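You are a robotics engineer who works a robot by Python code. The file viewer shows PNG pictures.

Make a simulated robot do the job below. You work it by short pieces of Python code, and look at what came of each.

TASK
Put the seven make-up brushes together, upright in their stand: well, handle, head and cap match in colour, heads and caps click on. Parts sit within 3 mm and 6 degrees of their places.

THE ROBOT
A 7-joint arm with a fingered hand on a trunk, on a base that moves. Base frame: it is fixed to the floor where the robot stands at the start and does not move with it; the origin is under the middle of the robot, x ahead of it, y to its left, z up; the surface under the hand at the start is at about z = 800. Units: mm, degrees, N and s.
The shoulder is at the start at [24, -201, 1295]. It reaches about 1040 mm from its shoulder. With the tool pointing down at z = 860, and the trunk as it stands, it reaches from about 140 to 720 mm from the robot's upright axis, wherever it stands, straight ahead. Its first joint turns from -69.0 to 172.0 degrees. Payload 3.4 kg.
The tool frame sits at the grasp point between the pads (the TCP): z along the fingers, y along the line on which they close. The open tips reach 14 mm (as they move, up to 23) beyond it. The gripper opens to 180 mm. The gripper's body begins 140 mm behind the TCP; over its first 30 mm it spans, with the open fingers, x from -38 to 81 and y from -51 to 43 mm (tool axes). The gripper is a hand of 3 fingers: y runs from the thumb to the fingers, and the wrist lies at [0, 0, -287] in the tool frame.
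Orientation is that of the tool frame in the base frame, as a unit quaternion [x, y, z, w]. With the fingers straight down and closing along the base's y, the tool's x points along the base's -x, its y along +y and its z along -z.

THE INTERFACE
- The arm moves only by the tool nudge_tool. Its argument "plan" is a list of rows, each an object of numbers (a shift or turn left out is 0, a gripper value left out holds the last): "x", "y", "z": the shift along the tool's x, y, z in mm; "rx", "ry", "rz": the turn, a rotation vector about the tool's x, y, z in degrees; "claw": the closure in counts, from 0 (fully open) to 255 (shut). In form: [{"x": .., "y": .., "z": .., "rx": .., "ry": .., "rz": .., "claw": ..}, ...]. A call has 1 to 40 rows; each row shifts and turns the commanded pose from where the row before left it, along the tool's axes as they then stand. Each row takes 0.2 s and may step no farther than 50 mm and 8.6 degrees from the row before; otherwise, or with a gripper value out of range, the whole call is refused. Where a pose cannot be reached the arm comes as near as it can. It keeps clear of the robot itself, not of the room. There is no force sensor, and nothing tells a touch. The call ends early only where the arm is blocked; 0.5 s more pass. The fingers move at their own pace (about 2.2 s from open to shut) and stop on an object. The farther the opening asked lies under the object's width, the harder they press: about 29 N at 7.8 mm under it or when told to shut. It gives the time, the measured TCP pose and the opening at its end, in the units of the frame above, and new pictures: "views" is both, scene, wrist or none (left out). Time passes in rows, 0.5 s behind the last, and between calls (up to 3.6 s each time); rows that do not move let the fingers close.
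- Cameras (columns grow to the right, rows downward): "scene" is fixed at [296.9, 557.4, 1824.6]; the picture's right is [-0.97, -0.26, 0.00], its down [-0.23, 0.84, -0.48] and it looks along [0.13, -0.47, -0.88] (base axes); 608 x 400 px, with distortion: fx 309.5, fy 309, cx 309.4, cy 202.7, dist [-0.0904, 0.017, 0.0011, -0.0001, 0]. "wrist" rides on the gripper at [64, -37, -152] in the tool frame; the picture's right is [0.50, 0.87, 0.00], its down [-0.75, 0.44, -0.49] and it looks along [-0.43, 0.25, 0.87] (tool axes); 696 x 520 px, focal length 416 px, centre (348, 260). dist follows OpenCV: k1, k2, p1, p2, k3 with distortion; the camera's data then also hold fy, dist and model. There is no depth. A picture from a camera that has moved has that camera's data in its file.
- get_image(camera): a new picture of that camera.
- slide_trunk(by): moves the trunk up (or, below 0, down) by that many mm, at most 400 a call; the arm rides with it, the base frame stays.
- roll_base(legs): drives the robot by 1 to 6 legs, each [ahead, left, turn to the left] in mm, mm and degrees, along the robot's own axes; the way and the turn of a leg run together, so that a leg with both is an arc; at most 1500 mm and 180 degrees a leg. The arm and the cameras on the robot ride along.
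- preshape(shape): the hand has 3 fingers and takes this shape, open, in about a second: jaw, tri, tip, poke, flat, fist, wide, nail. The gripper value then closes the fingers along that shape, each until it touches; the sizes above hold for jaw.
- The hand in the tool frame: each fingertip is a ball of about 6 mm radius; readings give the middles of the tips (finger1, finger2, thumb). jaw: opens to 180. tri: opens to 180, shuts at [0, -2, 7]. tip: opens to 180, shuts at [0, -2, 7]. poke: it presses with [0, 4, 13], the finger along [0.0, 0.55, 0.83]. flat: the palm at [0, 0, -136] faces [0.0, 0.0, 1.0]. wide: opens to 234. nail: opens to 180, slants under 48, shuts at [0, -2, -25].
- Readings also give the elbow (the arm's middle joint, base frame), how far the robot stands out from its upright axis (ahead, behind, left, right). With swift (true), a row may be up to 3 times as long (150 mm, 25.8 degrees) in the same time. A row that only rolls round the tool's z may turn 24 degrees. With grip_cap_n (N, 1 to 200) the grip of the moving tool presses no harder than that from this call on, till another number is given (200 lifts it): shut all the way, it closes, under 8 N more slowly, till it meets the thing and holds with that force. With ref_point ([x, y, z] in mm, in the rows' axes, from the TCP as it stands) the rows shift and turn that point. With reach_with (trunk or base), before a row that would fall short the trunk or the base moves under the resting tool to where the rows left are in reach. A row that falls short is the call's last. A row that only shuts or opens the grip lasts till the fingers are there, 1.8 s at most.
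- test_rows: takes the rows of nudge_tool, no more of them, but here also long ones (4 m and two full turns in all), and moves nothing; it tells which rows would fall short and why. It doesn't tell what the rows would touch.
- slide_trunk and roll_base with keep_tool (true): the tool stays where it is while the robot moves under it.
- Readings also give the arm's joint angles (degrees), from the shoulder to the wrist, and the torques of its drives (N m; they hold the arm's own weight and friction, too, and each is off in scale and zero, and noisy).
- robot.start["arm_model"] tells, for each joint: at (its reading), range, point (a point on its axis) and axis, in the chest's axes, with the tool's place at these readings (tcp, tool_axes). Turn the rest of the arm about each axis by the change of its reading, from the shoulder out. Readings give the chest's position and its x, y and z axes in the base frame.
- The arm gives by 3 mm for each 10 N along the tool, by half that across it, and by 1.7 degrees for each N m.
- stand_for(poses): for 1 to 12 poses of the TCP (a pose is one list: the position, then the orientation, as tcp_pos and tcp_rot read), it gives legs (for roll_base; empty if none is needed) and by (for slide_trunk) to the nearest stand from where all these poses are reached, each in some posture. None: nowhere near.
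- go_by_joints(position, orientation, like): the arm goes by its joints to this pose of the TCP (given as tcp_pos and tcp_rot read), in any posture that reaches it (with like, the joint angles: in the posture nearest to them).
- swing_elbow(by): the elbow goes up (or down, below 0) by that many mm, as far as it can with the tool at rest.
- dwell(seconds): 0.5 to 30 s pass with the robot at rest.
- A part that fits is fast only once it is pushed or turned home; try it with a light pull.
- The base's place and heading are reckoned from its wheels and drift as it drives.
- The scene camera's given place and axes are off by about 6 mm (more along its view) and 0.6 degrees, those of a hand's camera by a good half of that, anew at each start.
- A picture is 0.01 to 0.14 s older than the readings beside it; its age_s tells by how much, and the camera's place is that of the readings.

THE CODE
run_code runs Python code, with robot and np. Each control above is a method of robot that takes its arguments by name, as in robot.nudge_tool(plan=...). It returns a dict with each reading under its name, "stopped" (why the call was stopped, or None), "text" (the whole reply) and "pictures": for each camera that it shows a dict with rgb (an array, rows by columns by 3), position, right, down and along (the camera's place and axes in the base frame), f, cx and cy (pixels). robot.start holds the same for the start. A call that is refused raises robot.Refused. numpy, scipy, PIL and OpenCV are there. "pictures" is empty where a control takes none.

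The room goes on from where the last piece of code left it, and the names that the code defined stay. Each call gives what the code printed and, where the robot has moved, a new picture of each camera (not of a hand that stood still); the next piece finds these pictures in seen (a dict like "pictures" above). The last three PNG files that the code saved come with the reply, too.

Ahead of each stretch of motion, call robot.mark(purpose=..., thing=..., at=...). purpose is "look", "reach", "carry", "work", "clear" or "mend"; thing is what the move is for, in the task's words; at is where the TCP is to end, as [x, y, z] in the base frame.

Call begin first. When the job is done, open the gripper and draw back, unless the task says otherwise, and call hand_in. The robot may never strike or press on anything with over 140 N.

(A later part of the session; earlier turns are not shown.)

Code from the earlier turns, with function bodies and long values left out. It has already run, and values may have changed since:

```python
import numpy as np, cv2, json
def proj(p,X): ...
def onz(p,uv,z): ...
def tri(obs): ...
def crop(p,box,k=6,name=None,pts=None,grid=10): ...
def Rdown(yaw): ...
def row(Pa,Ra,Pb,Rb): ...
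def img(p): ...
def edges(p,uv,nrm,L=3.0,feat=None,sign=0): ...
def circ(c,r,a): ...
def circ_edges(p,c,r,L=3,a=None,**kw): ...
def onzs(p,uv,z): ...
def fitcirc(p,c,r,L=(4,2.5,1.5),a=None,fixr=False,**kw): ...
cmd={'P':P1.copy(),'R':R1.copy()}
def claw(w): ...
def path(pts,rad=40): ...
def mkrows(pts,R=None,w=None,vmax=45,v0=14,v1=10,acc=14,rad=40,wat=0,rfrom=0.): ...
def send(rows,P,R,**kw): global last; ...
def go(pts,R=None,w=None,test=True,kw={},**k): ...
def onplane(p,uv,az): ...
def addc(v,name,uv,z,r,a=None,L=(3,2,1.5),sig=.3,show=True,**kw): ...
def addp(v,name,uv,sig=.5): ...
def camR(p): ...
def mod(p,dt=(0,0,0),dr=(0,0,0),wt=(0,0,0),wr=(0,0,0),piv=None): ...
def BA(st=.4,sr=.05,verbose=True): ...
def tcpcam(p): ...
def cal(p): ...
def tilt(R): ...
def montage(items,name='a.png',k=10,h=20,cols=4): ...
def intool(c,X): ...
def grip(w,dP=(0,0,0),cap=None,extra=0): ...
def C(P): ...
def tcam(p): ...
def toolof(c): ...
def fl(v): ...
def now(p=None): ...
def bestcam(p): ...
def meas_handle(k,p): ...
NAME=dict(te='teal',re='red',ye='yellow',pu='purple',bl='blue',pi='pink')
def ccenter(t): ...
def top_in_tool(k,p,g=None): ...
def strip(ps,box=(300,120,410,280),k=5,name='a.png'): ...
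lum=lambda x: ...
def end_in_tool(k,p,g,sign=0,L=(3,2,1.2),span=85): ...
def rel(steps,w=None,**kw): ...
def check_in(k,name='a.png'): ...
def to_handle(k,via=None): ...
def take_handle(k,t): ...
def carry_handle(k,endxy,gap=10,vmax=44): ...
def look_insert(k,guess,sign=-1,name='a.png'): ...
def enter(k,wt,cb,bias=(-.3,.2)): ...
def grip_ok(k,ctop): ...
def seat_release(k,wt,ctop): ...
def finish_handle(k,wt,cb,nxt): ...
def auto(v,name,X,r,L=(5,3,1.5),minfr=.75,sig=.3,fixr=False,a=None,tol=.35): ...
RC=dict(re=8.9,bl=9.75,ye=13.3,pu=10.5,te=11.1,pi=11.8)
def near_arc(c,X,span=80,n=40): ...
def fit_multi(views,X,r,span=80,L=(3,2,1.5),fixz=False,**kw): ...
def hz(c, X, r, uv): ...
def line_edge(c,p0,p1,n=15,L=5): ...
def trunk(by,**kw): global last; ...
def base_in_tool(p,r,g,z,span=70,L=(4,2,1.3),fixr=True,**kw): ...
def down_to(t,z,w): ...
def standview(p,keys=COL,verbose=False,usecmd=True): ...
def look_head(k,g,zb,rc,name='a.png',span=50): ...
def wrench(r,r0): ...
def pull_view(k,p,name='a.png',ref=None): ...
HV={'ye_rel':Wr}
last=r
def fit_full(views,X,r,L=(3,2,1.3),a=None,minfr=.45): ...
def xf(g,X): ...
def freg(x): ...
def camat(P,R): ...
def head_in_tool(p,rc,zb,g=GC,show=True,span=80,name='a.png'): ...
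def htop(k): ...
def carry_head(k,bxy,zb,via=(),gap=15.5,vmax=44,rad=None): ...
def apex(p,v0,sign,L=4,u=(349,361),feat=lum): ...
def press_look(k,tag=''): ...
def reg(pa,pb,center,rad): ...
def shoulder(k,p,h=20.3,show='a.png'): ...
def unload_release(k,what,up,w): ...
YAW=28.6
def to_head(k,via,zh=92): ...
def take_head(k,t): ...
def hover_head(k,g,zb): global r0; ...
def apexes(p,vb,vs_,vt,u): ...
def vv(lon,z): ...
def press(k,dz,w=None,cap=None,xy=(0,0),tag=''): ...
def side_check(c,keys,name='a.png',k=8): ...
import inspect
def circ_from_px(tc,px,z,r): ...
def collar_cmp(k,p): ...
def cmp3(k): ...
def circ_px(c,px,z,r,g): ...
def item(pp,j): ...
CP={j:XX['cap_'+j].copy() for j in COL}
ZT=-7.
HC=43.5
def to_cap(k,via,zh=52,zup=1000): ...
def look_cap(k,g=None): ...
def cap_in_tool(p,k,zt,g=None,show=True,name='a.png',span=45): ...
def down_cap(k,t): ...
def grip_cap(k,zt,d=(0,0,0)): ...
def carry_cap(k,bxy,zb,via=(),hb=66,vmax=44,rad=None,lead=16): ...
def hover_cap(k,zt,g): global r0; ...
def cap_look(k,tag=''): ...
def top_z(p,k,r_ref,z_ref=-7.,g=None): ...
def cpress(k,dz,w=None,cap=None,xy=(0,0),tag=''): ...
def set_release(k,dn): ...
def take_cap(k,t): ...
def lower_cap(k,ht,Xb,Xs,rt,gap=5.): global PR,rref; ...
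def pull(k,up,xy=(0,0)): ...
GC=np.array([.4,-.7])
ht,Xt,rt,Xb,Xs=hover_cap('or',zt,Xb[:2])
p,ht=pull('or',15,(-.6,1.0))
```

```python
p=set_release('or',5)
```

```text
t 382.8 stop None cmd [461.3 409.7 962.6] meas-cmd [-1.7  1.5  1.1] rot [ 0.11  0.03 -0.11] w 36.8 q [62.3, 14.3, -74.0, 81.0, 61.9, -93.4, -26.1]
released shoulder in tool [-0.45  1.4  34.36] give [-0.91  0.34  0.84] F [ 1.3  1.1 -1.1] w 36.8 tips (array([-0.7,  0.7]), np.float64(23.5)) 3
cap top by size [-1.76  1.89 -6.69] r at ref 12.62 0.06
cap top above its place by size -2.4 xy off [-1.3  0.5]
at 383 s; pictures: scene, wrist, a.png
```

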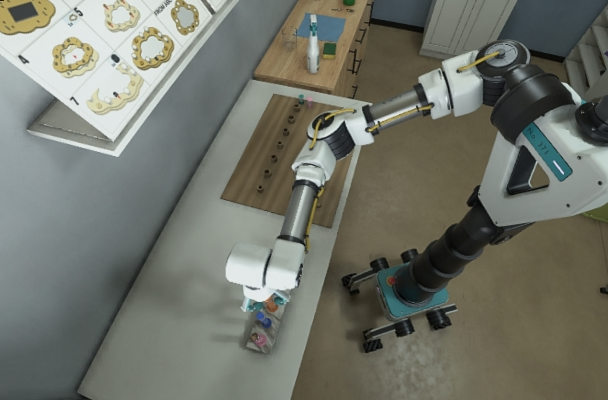

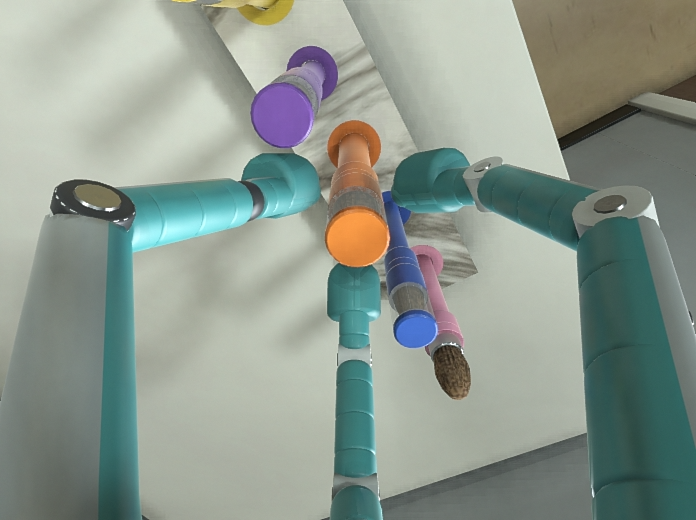

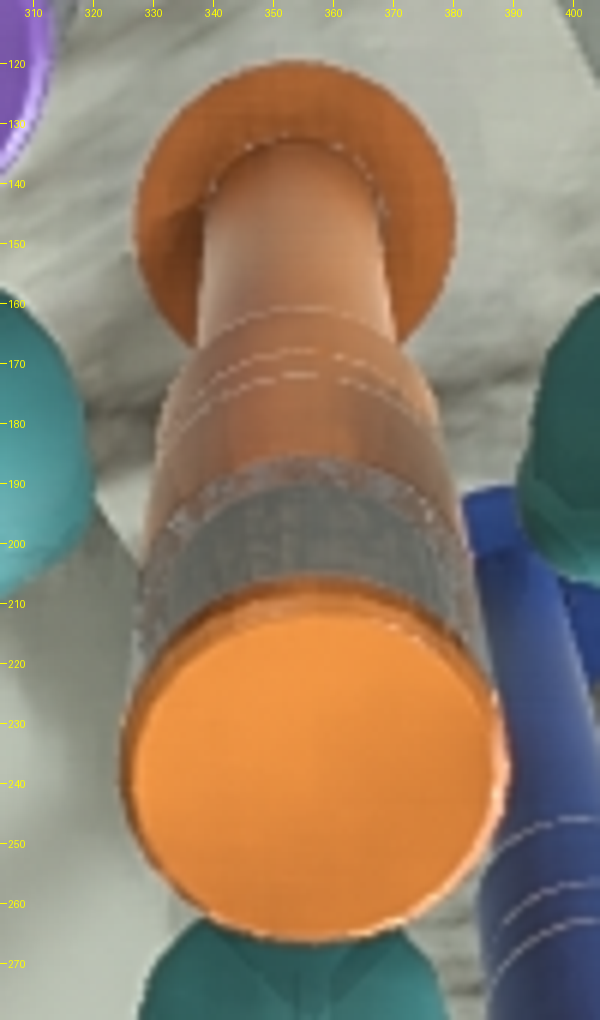

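```python
k='pi'
robot.mark(purpose='reach',thing=NAME[k]+' cap',at=fl(CP[k]+[0,0,ZT]))
R=Rdown(YAW);tg=C(CP[k]+[0,0,52+80])-R@np.r_[GC,0];p0=cmd['P']
r=go([[p0[0],p0[1],1005],C([495,110,1004]),tg],R,w=2*RC[k]+15,v0=14,acc=14,vmax=48,v1=10,rad=[16,80],wat=3)
r=trunk(-80)
t=look_cap('pi');print(last['elbow'])
```

```text
t 388.0 stop None cmd [ 579.1 -483.2  982.7] meas-cmd [-2.4  1.5  1.1] rot [ 0.11  0.03 -0.11] w 40.3 q [40.5, 95.8, -70.8, 71.3, 105.0, -63.0, -115.3]
trunk t 390.8 None meas-cmd [-1.5  1.7  2.4] rot [0. 0. 0.] [-442.0, 101.0] [39.8, 95.0, -70.9, 70.4, 105.3, -62.0, -115.7]
pi top [ 580.4 -483.2  852.1] r 11.97 0.23 base [ 580.8 -482.6  808.6] 11.88 0.07 model 11.8 in tool [-1.46 -0.61 51.75] [-2.03 -0.25 95.25]
[247.5, -395.0, 1355.8]
at 391 s; pictures: scene, wrist, a.png
```

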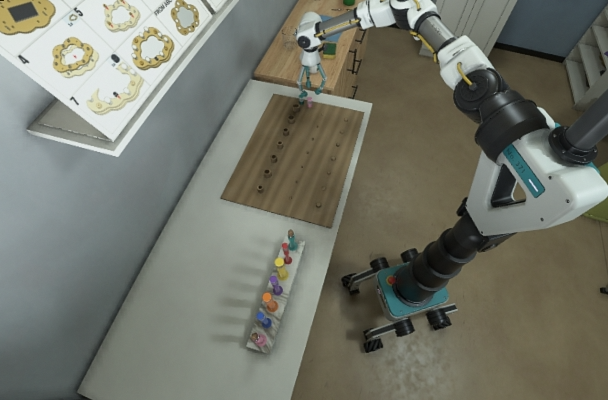

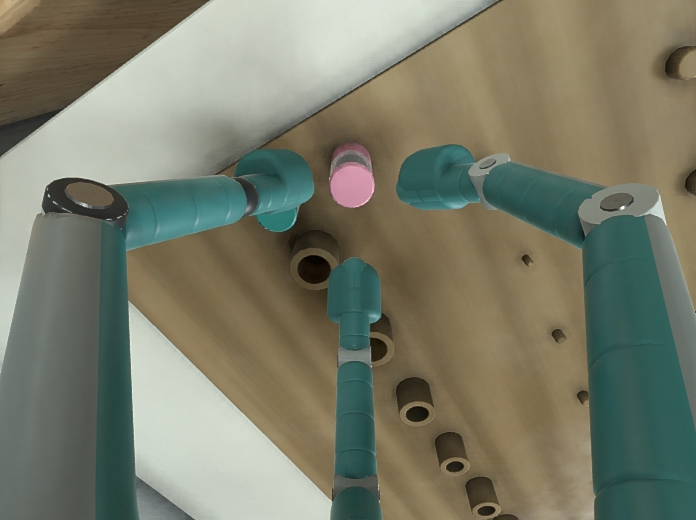

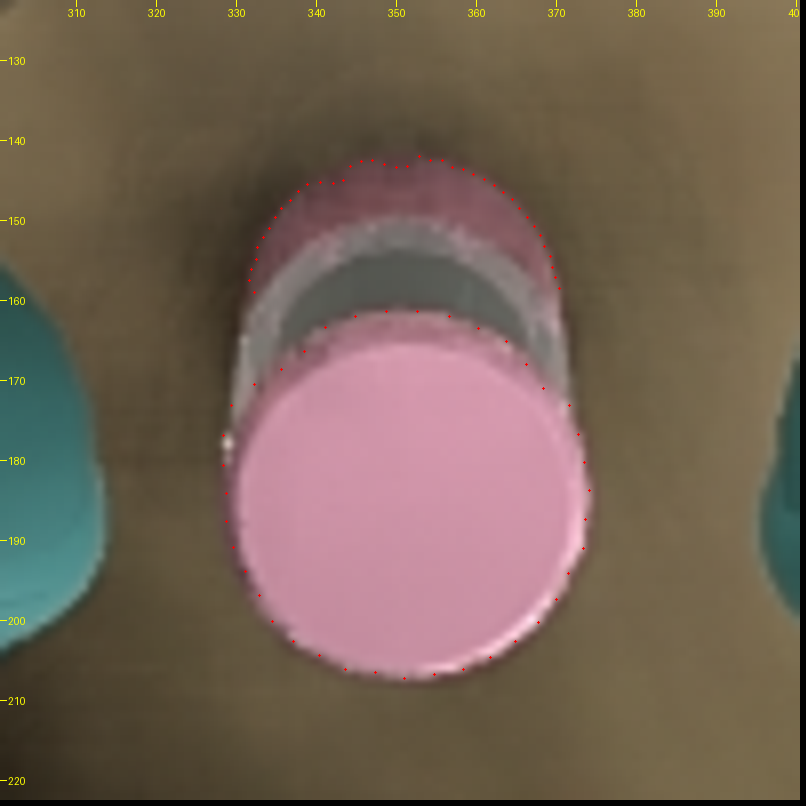

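```python
p=HV['pi_chov'];c=bestcam(p)
a=np.radians(np.arange(0,360,15))
Xte,e=circ_px(c,[(259.5,218),(265,227),(277,231.8),(289,228),(297,217),(298.7,207)],852.1,RC['te'],CP['te']);print(Xte,e,intool(c,Xte))
crop(p,(220,130,400,300),5,'a.png',pts=proj(c,circ(Xte,RC['te'],a)))
R=Rdown(YAW)
for pts in ([[580,-483,845],[580,-483,895],[495,110,1032],[464,516,1030],[464,516,950]],[[620,-492,905],[620,-492,843],[620,-492,895],[490,90,1030],[456,204,1028],[456,204,950]]):
    rows=[];P=cmd['P']
    for q in pts:
        rows.append(row(P,R,np.array(q,float),R));P=np.array(q,float)
    print(robot.test_rows(plan=rows)['text'][:300])
```

```text
[ 621.20164041 -490.70822375  852.1       ] 0.628728699822318 [-33.74036175 -26.67867111  51.85435442]
every row is in reach
fingertips at the last pose, as now bent (base frame): [[437.0, 519.0, 945.0], [475.0, 540.0, 945.0], [475.0, 495.0, 945.0]]
every row is in reach
fingertips at the last pose, as now bent (base frame): [[429.0, 207.0, 945.0], [467.0, 228.0, 945.0], [467.0, 183.0, 945.0]]
at 391 s; pictures: scene, wrist, a.png
```

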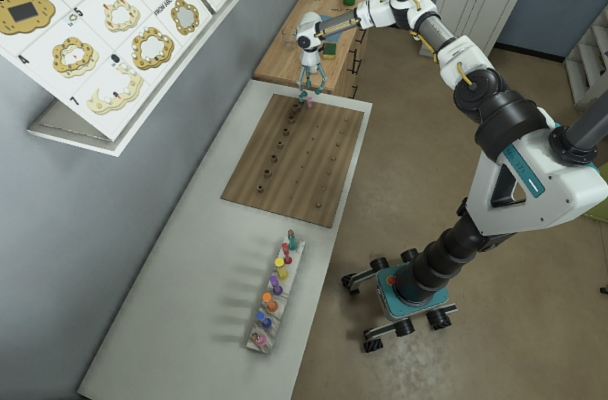

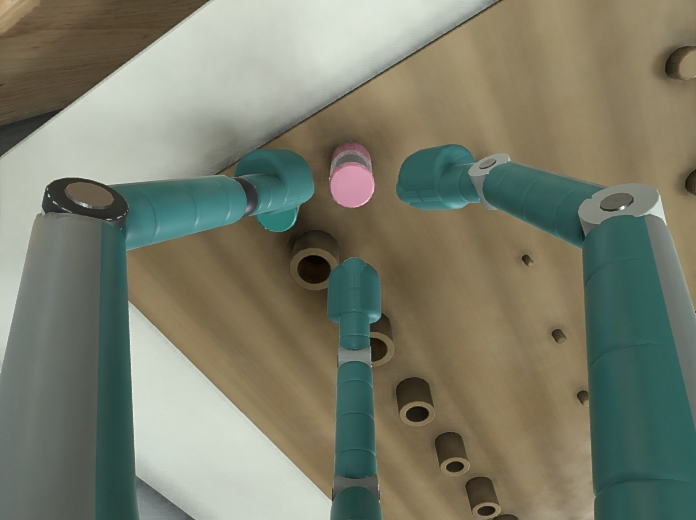

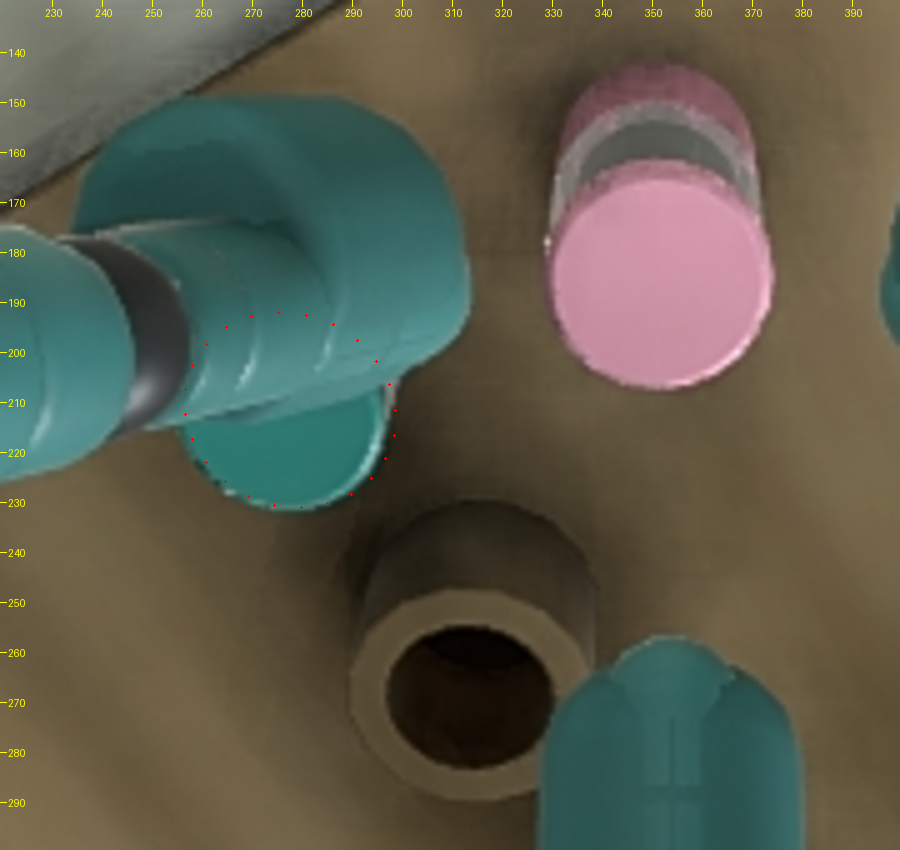

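```python
CP['te']=Xte.copy();CP['te'][:2]+=[.3,0]
def take_cap(k,t):
    Xt,rt,Xb=down_cap(k,t)
    d=np.r_[(Xt[:2]+Xb[:2])/2-GC,0];print('offset',d.round(2))
    assert np.abs(d).max()<2.5 and abs(rt-RC[k])<.9
    if np.abs(d).max()<.9:d=np.zeros(3)
    return grip_cap(k,Xt[2],d)
GC=np.array([.4,-.3])
Xt,rt,Xb=take_cap('pi',t)
```

```text
t 392.6 stop None cmd [ 580.9 -482.6  843.9] meas-cmd [-1.4  1.8  0.6] rot [0. 0. 0.] w 35.0 q [36.9, 90.0, -72.2, 65.2, 106.6, -57.8, -117.7]
z by camera -8.2 by reading -8.4
cap top [ 1.01 -0.19 -7.64] r 11.16 0.11 base [ 1.58 -1.17 35.86] 0.06
offset [ 0.89 -0.38  0.  ]
t 394.2 stop None cmd [ 580.9 -482.6  843.9] meas-cmd [-1.4  1.8  0.6] rot [0. 0. 0.] w 22.0 q [36.9, 90.0, -72.2, 65.2, 106.6, -57.8, -117.7]
tips [[13.2, 7.9, 7.4], [-13.0, 7.2, 6.7], [0.0, -14.6, 5.2]]
(array([0.3, 0.4]), np.float64(15.0))
cap top [ 1.92  0.53 -7.64] r 11.25 0.1 base [ 2.02 -0.88 35.86] 0.05
at 394 s; pictures: scene, wrist, a.png
```

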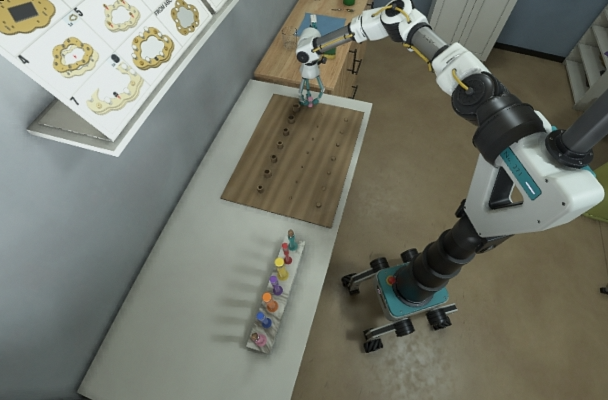

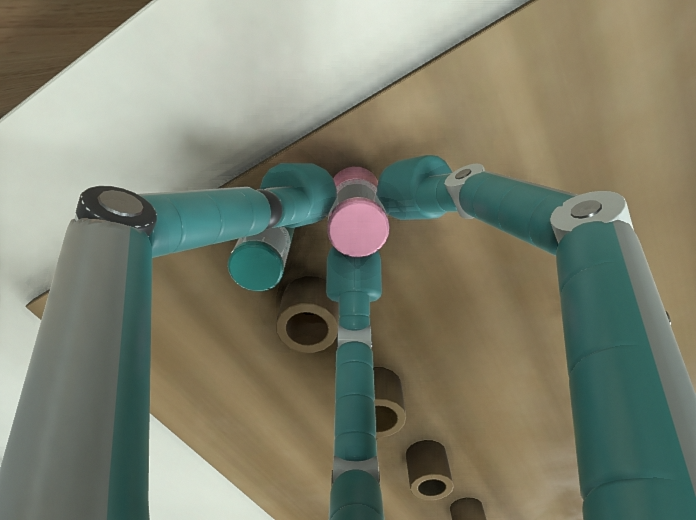

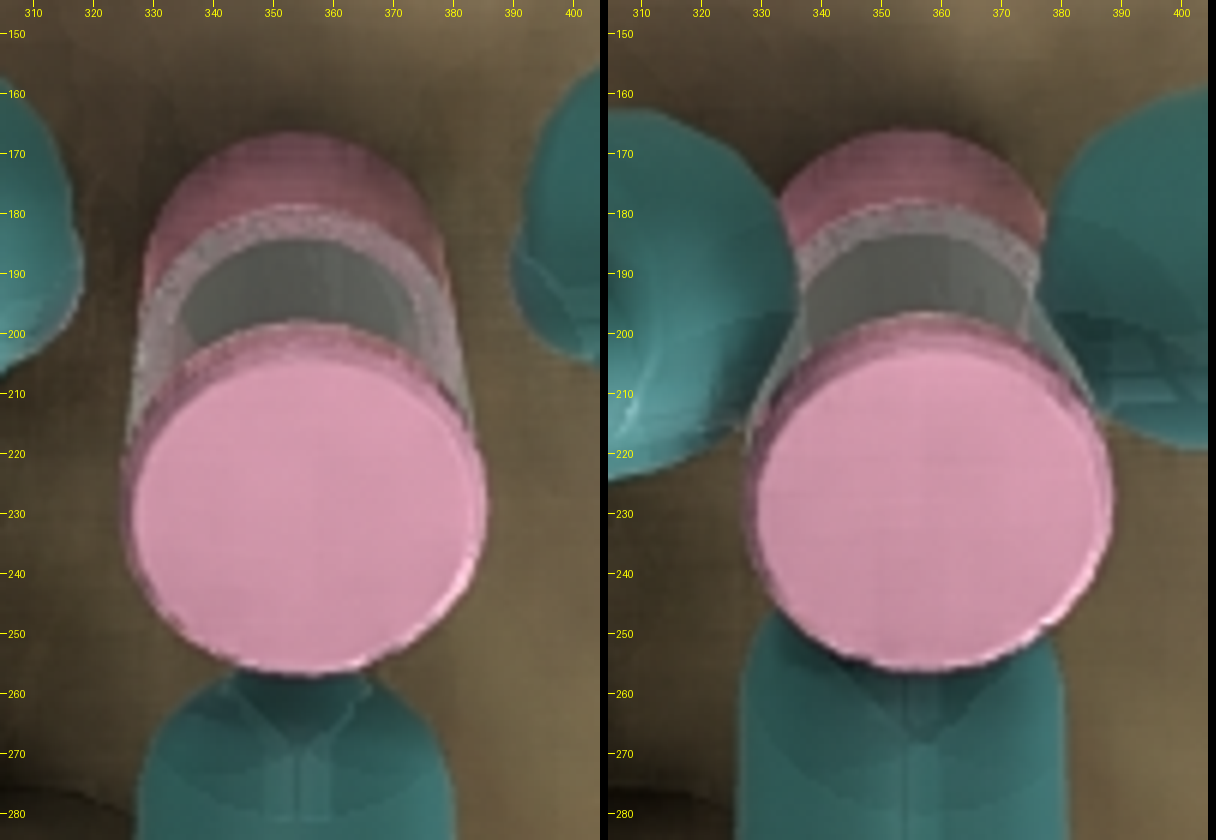

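```python
c=bestcam(HV['pi_cg']);X,r_,q,E=fit_multi([c],CP['te'],RC['te'],fixz=True,span=180,L=(5,3,1.5));print('teal',X,r_,q)
if abs(r_-RC['te'])<.9:CP['te']=X
p0=now();zt=Xt[2]
r=carry_cap('pi',Xb[:2],zt+HC,via=[[p0[0],p0[1],915],[497,110,1032]],rad=[25,100,14],vmax=48)
ht,Xt,rt,Xb,Xs=hover_cap('pi',zt,Xb[:2])
```

```text
teal [ 621.6589389  -490.26094416  852.1       ] 11.607139193173685 0.22440152398900537
t 401.2 stop None cmd [ 465.3  516.7 1010.9] meas-cmd [-2.3  1.3  2.5] rot [0. 0. 0.] w 20.0 q [80.1, -1.6, -77.1, 59.0, 74.1, -95.6, -29.5]
wells ['bl', 'pi'] tool-cmd [-0.76  0.98  1.51] handle top in tool [  2.59  -0.96 101.96]
cap top [ 1.67 -0.06 -7.64] r 11.79 0.08 base [ 2.28  0.13 35.86] 0.07 shoulder [ 2.22 -1.31 83.26] 0.1
at 401 s; pictures: scene, wrist, a.png, b.png
```

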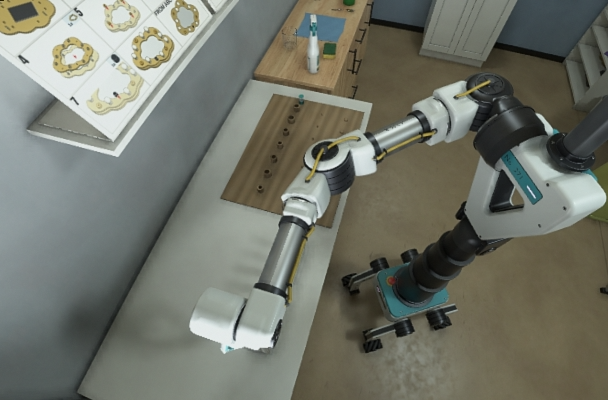

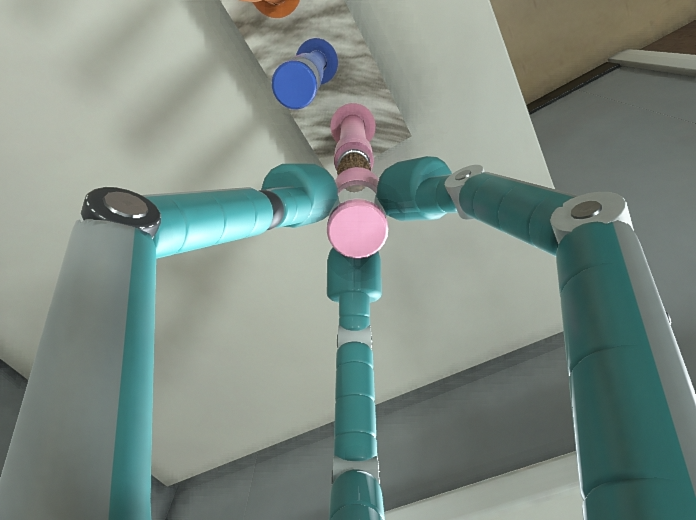

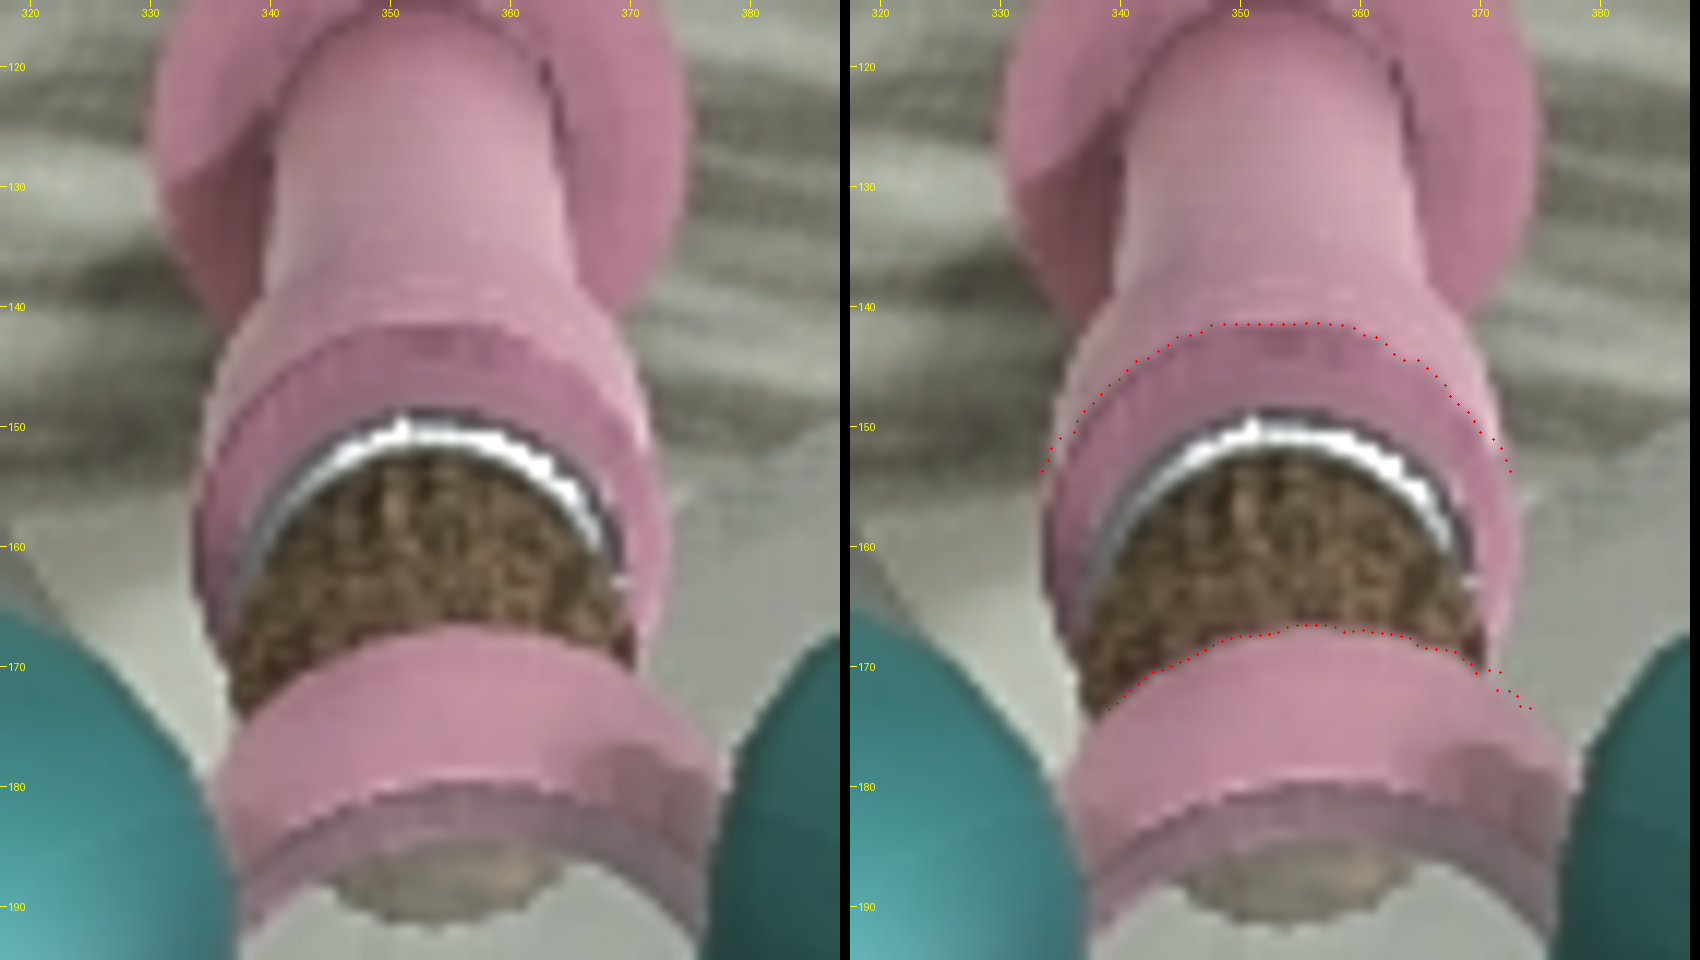

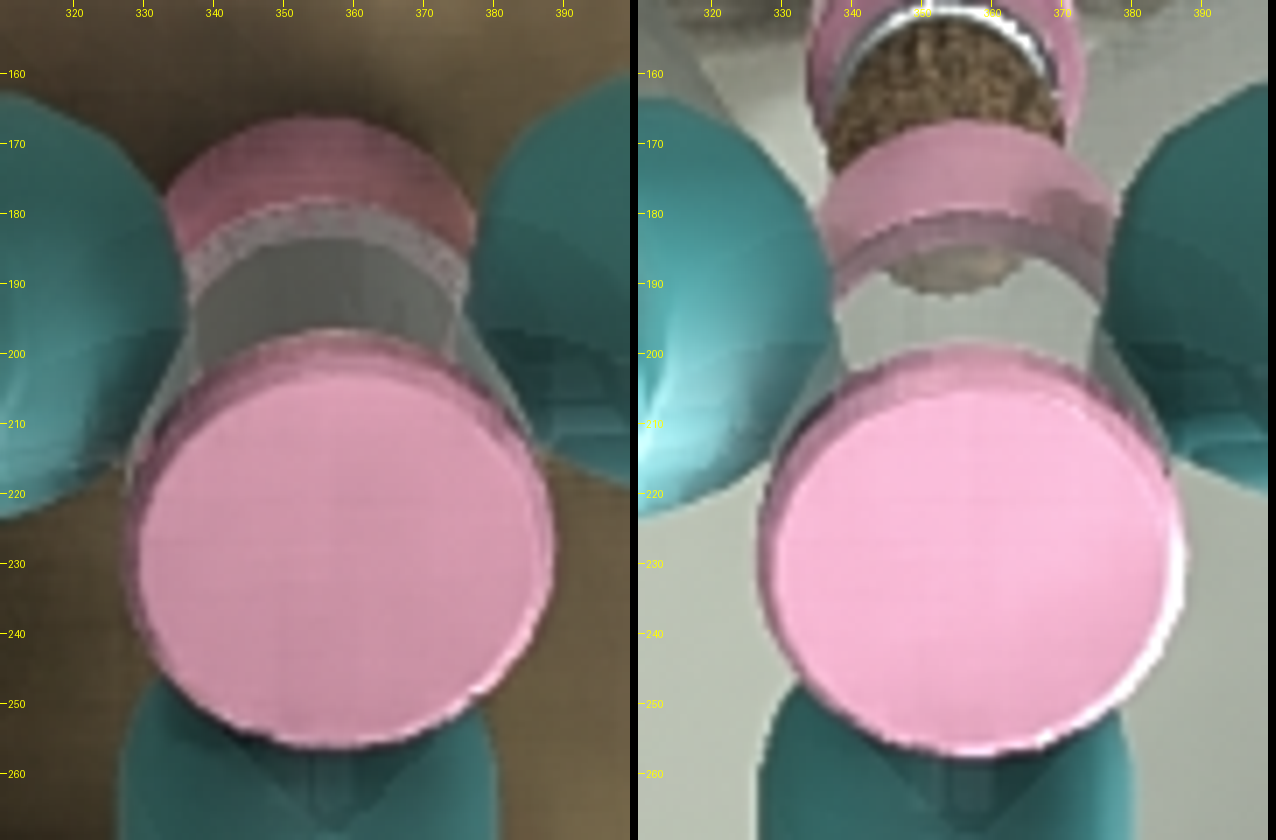

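```python
p,ht=lower_cap('pi',ht,Xb,Xs,rt)
```

```text
correction [ 0.13 -1.26] down 42.4
t 403.2 stop None cmd [465.8 515.5 968.5] meas-cmd [-2.5  1.6  2.4] rot [0. 0. 0.] w 20.5 q [76.8, -1.8, -78.4, 57.6, 71.9, -92.5, -30.5]
lowered shoulder in tool [ 2.07  0.7  40.52] give [-0.97  0.64  1.17] F [ 0.6 -1.7  0.8] w 20.5 tips (array([ 0.1, -0.1]), np.float64(15.3)) 2
cap top by size [ 1.55  0.05 -6.75] r at ref 11.76 0.07
gap by size 3.8
at 403 s; pictures: scene, wrist, a.png
```

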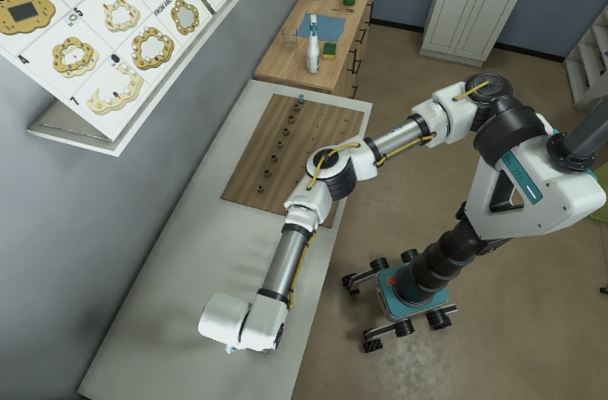

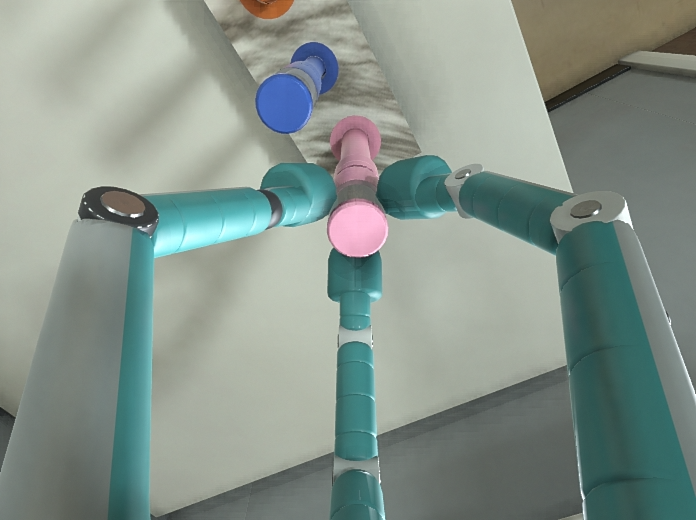

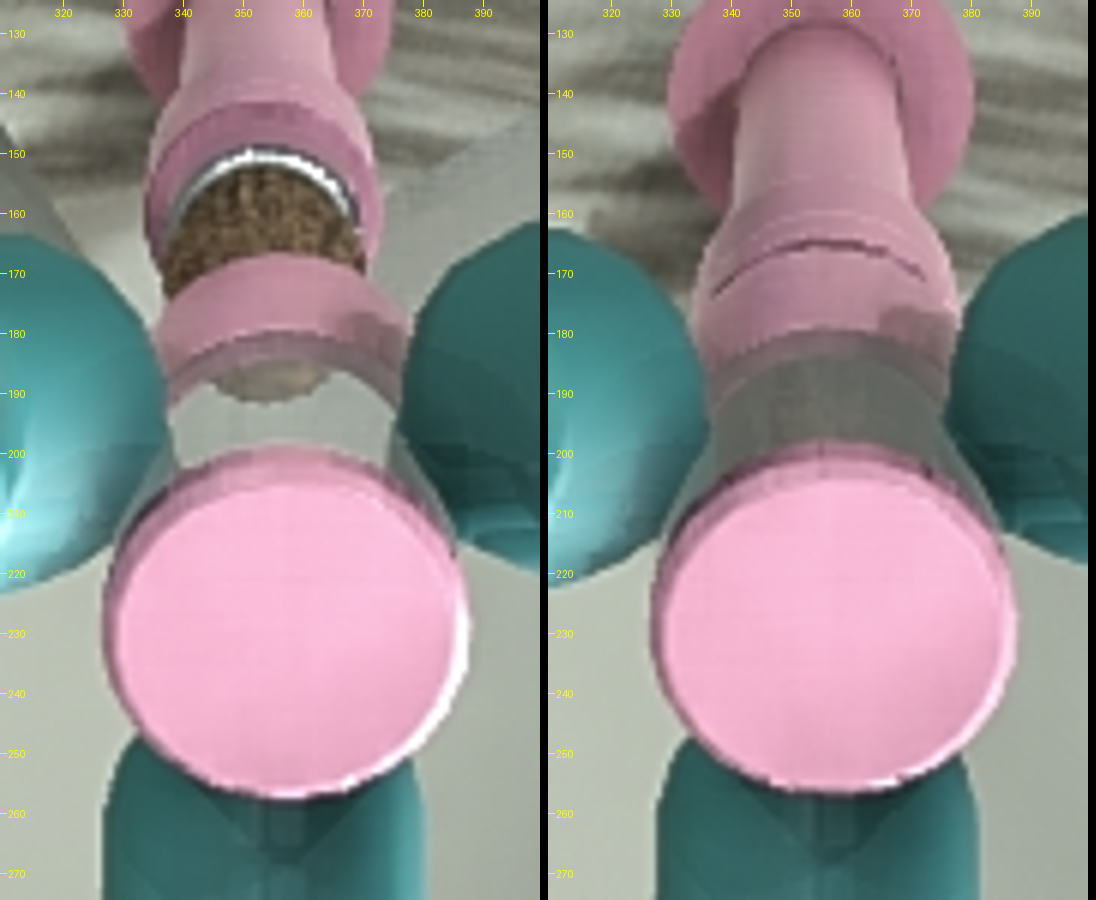

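```python
p,ht=cpress('pi',16.5,w=10.3,cap=22,xy=(1.5,-.8),tag='press')
```

```text
t 405.3 stop None cmd [464.9 514.1 952. ] meas-cmd [-2.8  2.7 10.7] rot [ 0.5  -0.11  0.11] w 22.0 q [76.0, -1.8, -78.5, 57.3, 71.3, -91.6, -30.8]
press shoulder in tool [ 1.43  0.47 33.35] give [-0.85  1.6  10.5 ] F [ 0.3 -0.2 15.2] w 22.0 tips (array([1.5, 1.8]), np.float64(14.2)) 2
cap top by size [ 2.43  1.37 -9.45] r at ref 11.99 0.06
gap by size -0.7
at 405 s; pictures: scene, wrist, a.png
```

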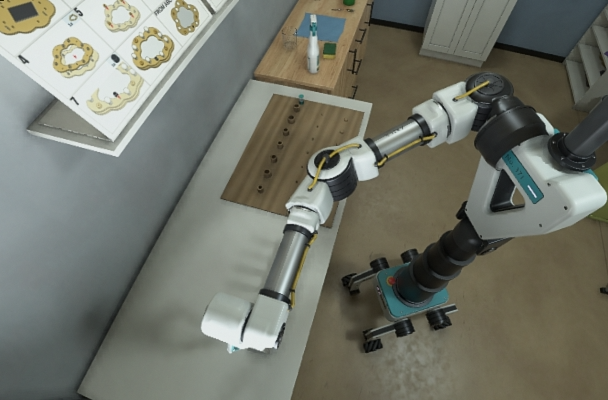

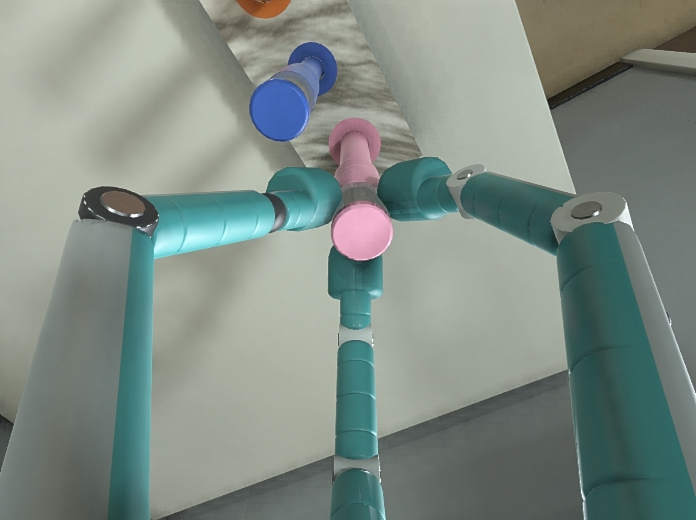

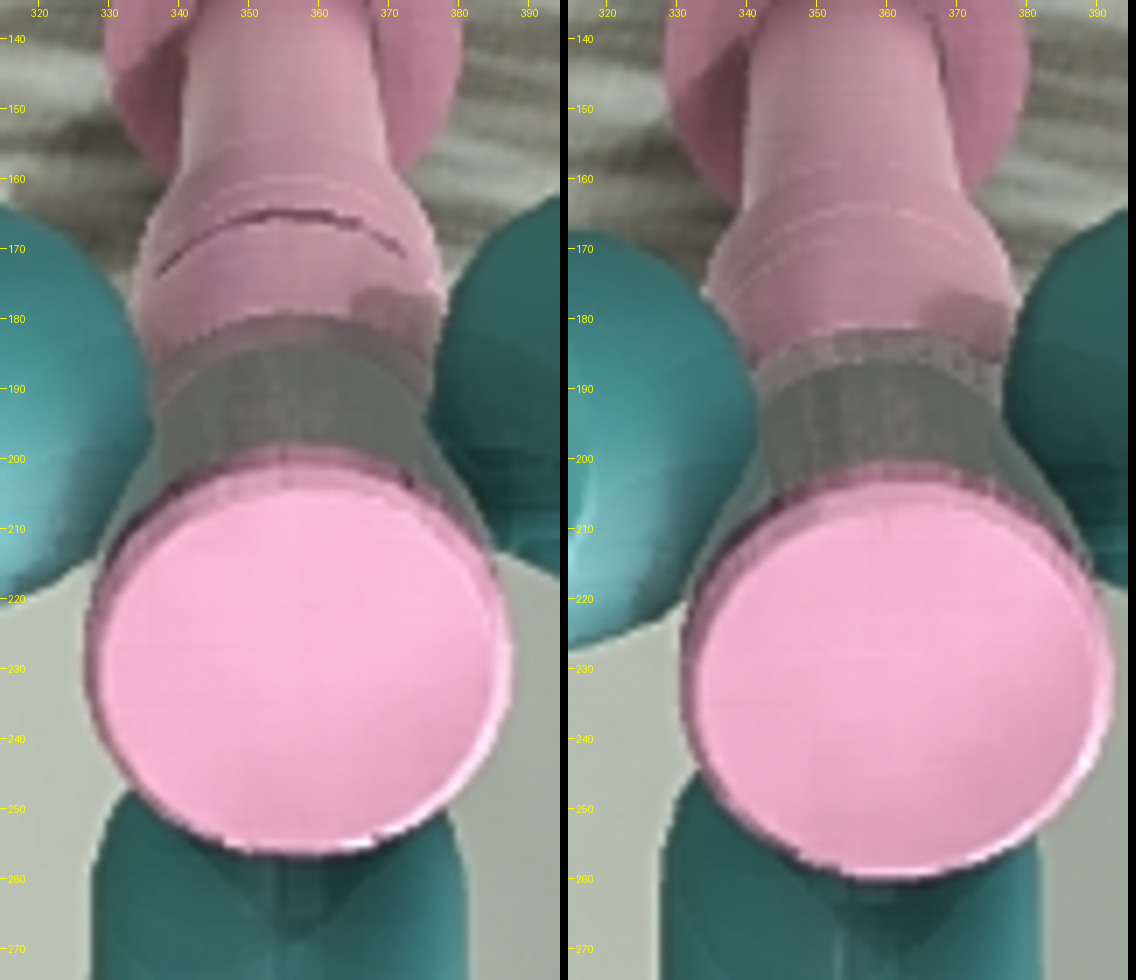

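```python
p,ht=pull('pi',15,(-1.3,.2))
```

```text
t 406.8 stop None cmd [465.9 514.9 967. ] meas-cmd [-2.8  2.1  3.1] rot [ 0.14 -0.08 -0.11] w 21.2 q [76.5, -1.8, -78.0, 57.7, 71.5, -92.5, -30.5]
pull shoulder in tool [ 1.93  1.02 39.76] give [-0.93  0.78  1.9 ] F [ 0.6 -0.9 -1. ] w 21.2 tips (array([1.3, 1. ]), np.float64(14.4)) 2
cap top by size [ 2.72  0.98 -8.39] r at ref 11.9 0.07
cap is up by 4.6
at 407 s; pictures: scene, wrist, a.png
```

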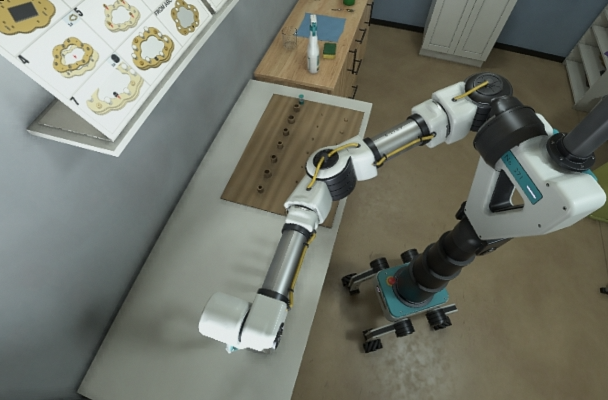

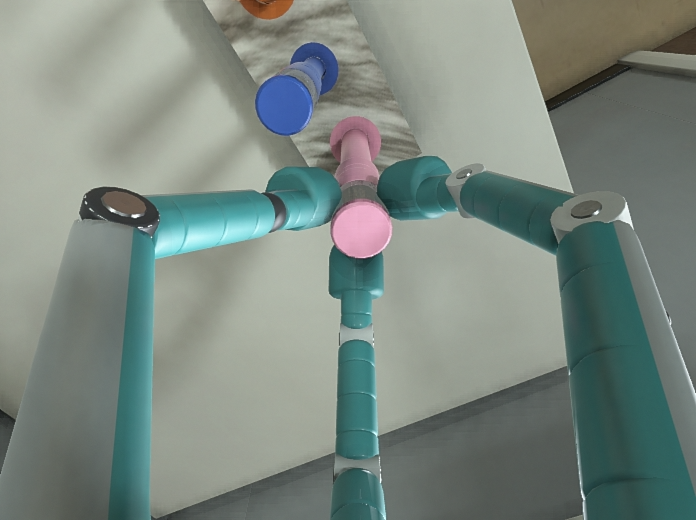

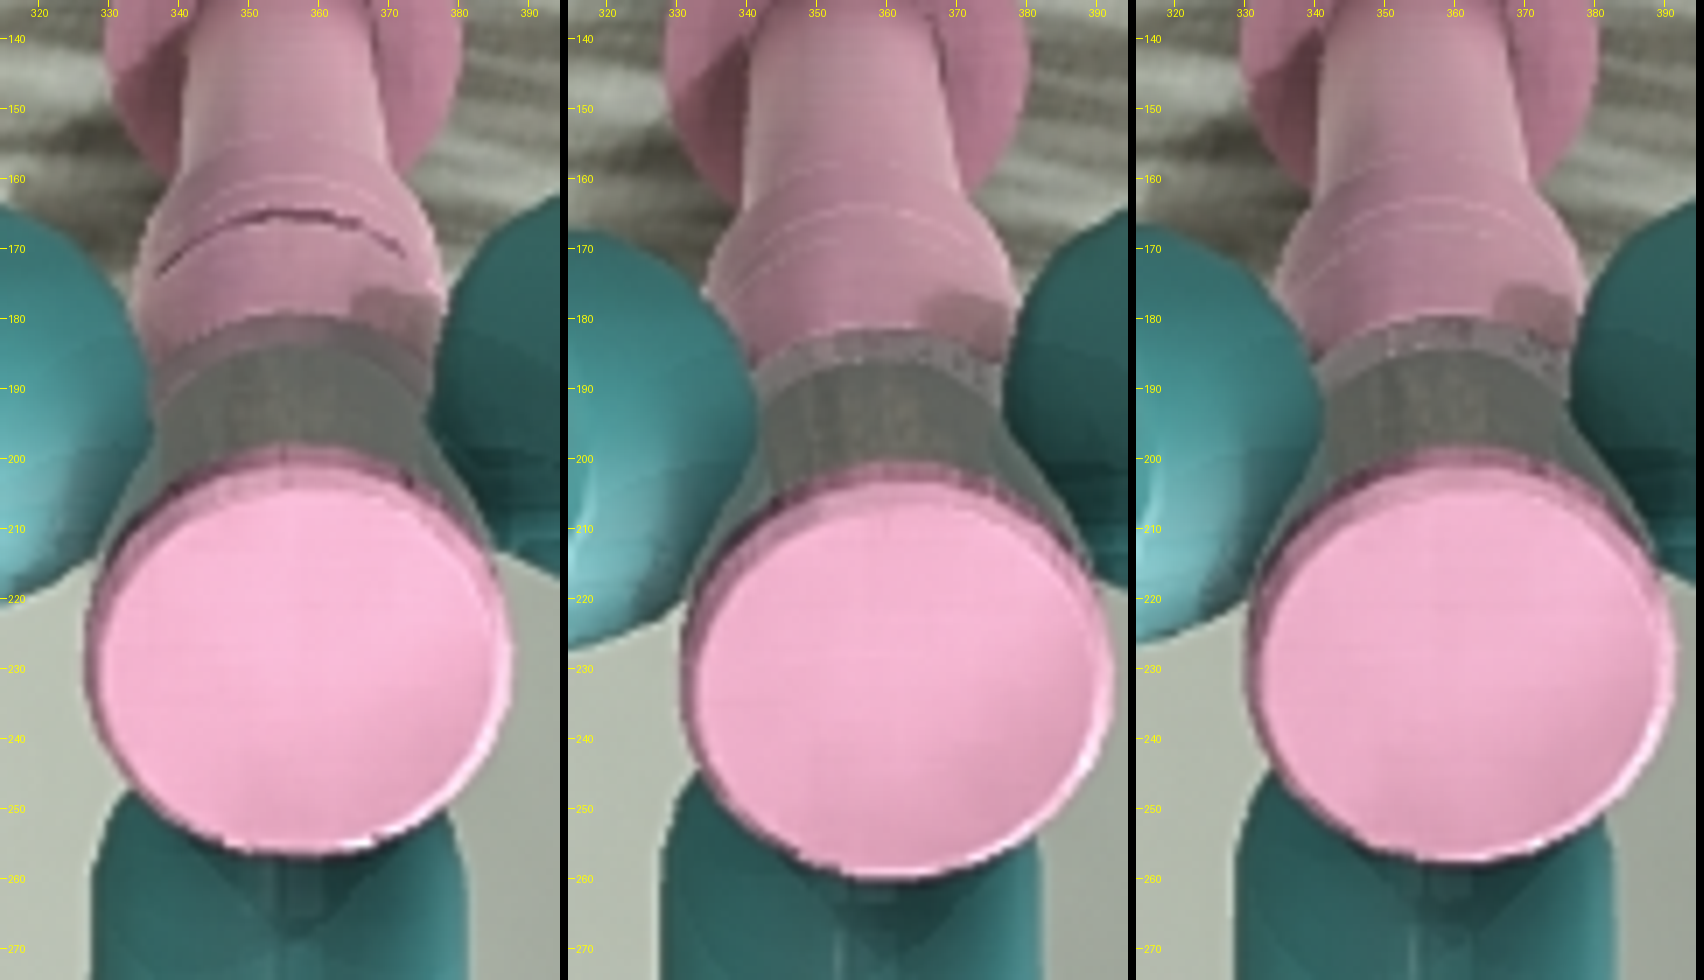

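```python
p=set_release('pi',6.3)
```

```text
t 408.6 stop None cmd [465.9 514.9 960.7] meas-cmd [-2.1 -0.2  2.5] rot [ 0.14 -0.08 -0.11] w 35.1 q [76.0, -1.8, -78.3, 57.4, 71.2, -92.1, -30.7]
released shoulder in tool [ 1.74  1.69 33.48] give [-0.79  0.18  1.92] F [ 0.4 -0.6 -0.4] w 35.1 tips (array([-0. ,  0.1]), np.float64(23.7)) 2
cap top by size [ 0.97  1.97 -9.21] r at ref 11.97 0.08
cap top above its place by size -0.8 xy off [-0.8  0.3]
at 409 s; pictures: scene, wrist, a.png
```

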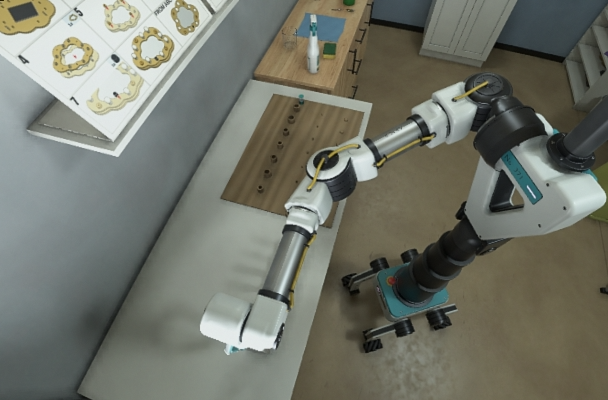

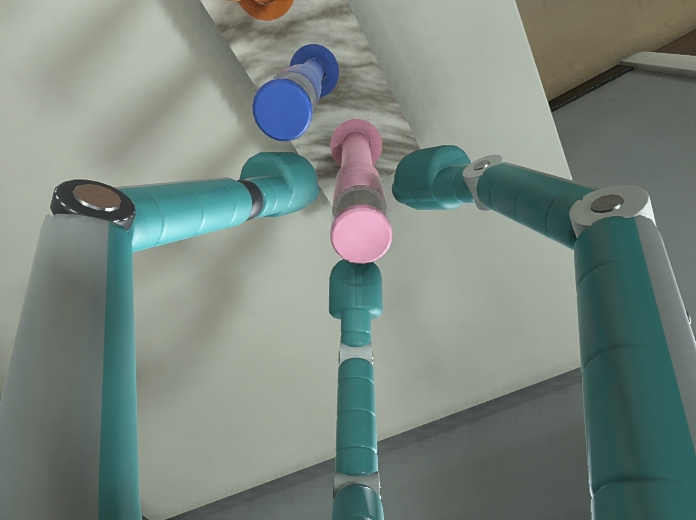

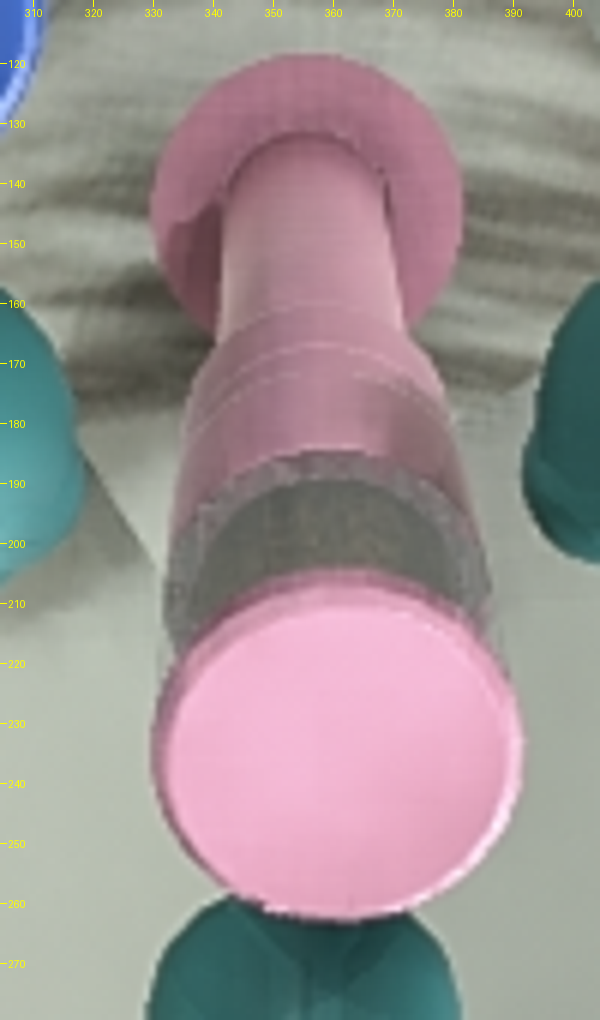

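```python
c1=bestcam(HV['pi_chov']);c2=cal(HV['pi_cg'])
S=tri([c1,c2],[(314,268.5),(306.5,327.5)]) if True else None
print(S)
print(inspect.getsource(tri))
```

```text
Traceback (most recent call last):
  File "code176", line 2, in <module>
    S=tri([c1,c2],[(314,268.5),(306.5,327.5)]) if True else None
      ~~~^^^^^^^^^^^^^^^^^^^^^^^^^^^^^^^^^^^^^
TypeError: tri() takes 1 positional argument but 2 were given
at 409 s; pictures: none, as the robot has not moved
```

```python
for z in (826,830,834,838):
    print(z,onz(c1,(314,268.5),z).round(1),onz(c2,(306.5,327.5),z).round(1), np.linalg.norm(onz(c1,(289.3,268.5),z)-onz(c1,(339,268.5),z)).round(1)/2)
X0,r_,q,E=fit_multi([c1,c2],onz(c1,(314,268.5),832),14.5,span=170,L=(3,2,1.5));print(X0,r_,q)
d=X0-CP['te'];print('from teal cap',d.round(1),np.hypot(*d[:2]).round(1),np.degrees(np.arctan2(d[1],d[0])).round())
```

```text
826 [598.2 -30.3 826. ] [ 635.2 -438.4  826. ] 17.55
830 [596.6 -32.1 830. ] [ 633.1 -440.9  830. ] 17.3
834 [595.  -33.9 834. ] [ 631.  -443.3  834. ] 17.0
838 [593.4 -35.8 838. ] [ 628.9 -445.8  838. ] 16.7
[595.43113418 -35.7096164  832.07227763] 14.623272672781715 0.6976888937643091
from teal cap [-26.2 454.6 -20. ] 455.3 93.0
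at 409 s; pictures: none, as the robot has not moved
```

```python
c1=cal(HV['pi_chov'])
for z in (826,830,834,838):
    print(z,onz(c1,(314,268.5),z).round(1),onz(c2,(306.5,327.5),z).round(1), np.linalg.norm(onz(c1,(289.3,268.5),z)-onz(c1,(339,268.5),z)).round(1)/2)
X0,r_,q,E=fit_multi([c1,c2],onz(c1,(314,268.5),832),16,span=170,L=(3,2,1.5));print(X0,r_,q)
d=X0-CP['te'];print('from teal cap',d.round(1),np.hypot(*d[:2]).round(1),np.degrees(np.arctan2(d[1],d[0])).round())
montage([(HV['pi_chov'],(314,268),E[0]),(HV['pi_cg'],(306,327),E[1])],k=6,h=55)
```

```text
826 [ 634.8 -440.9  826. ] [ 635.2 -438.4  826. ] 15.95
830 [ 633.2 -442.7  830. ] [ 633.1 -440.9  830. ] 15.65
834 [ 631.6 -444.5  834. ] [ 631.  -443.3  834. ] 15.4
838 [ 630.1 -446.3  838. ] [ 628.9 -445.8  838. ] 15.1
[ 630.72711723 -443.24223171  834.85785598] 15.123012093082663 0.2937441742398086
from teal cap [  9.1  47.  -17.2] 47.9 79.0
at 409 s; pictures: a.png
```

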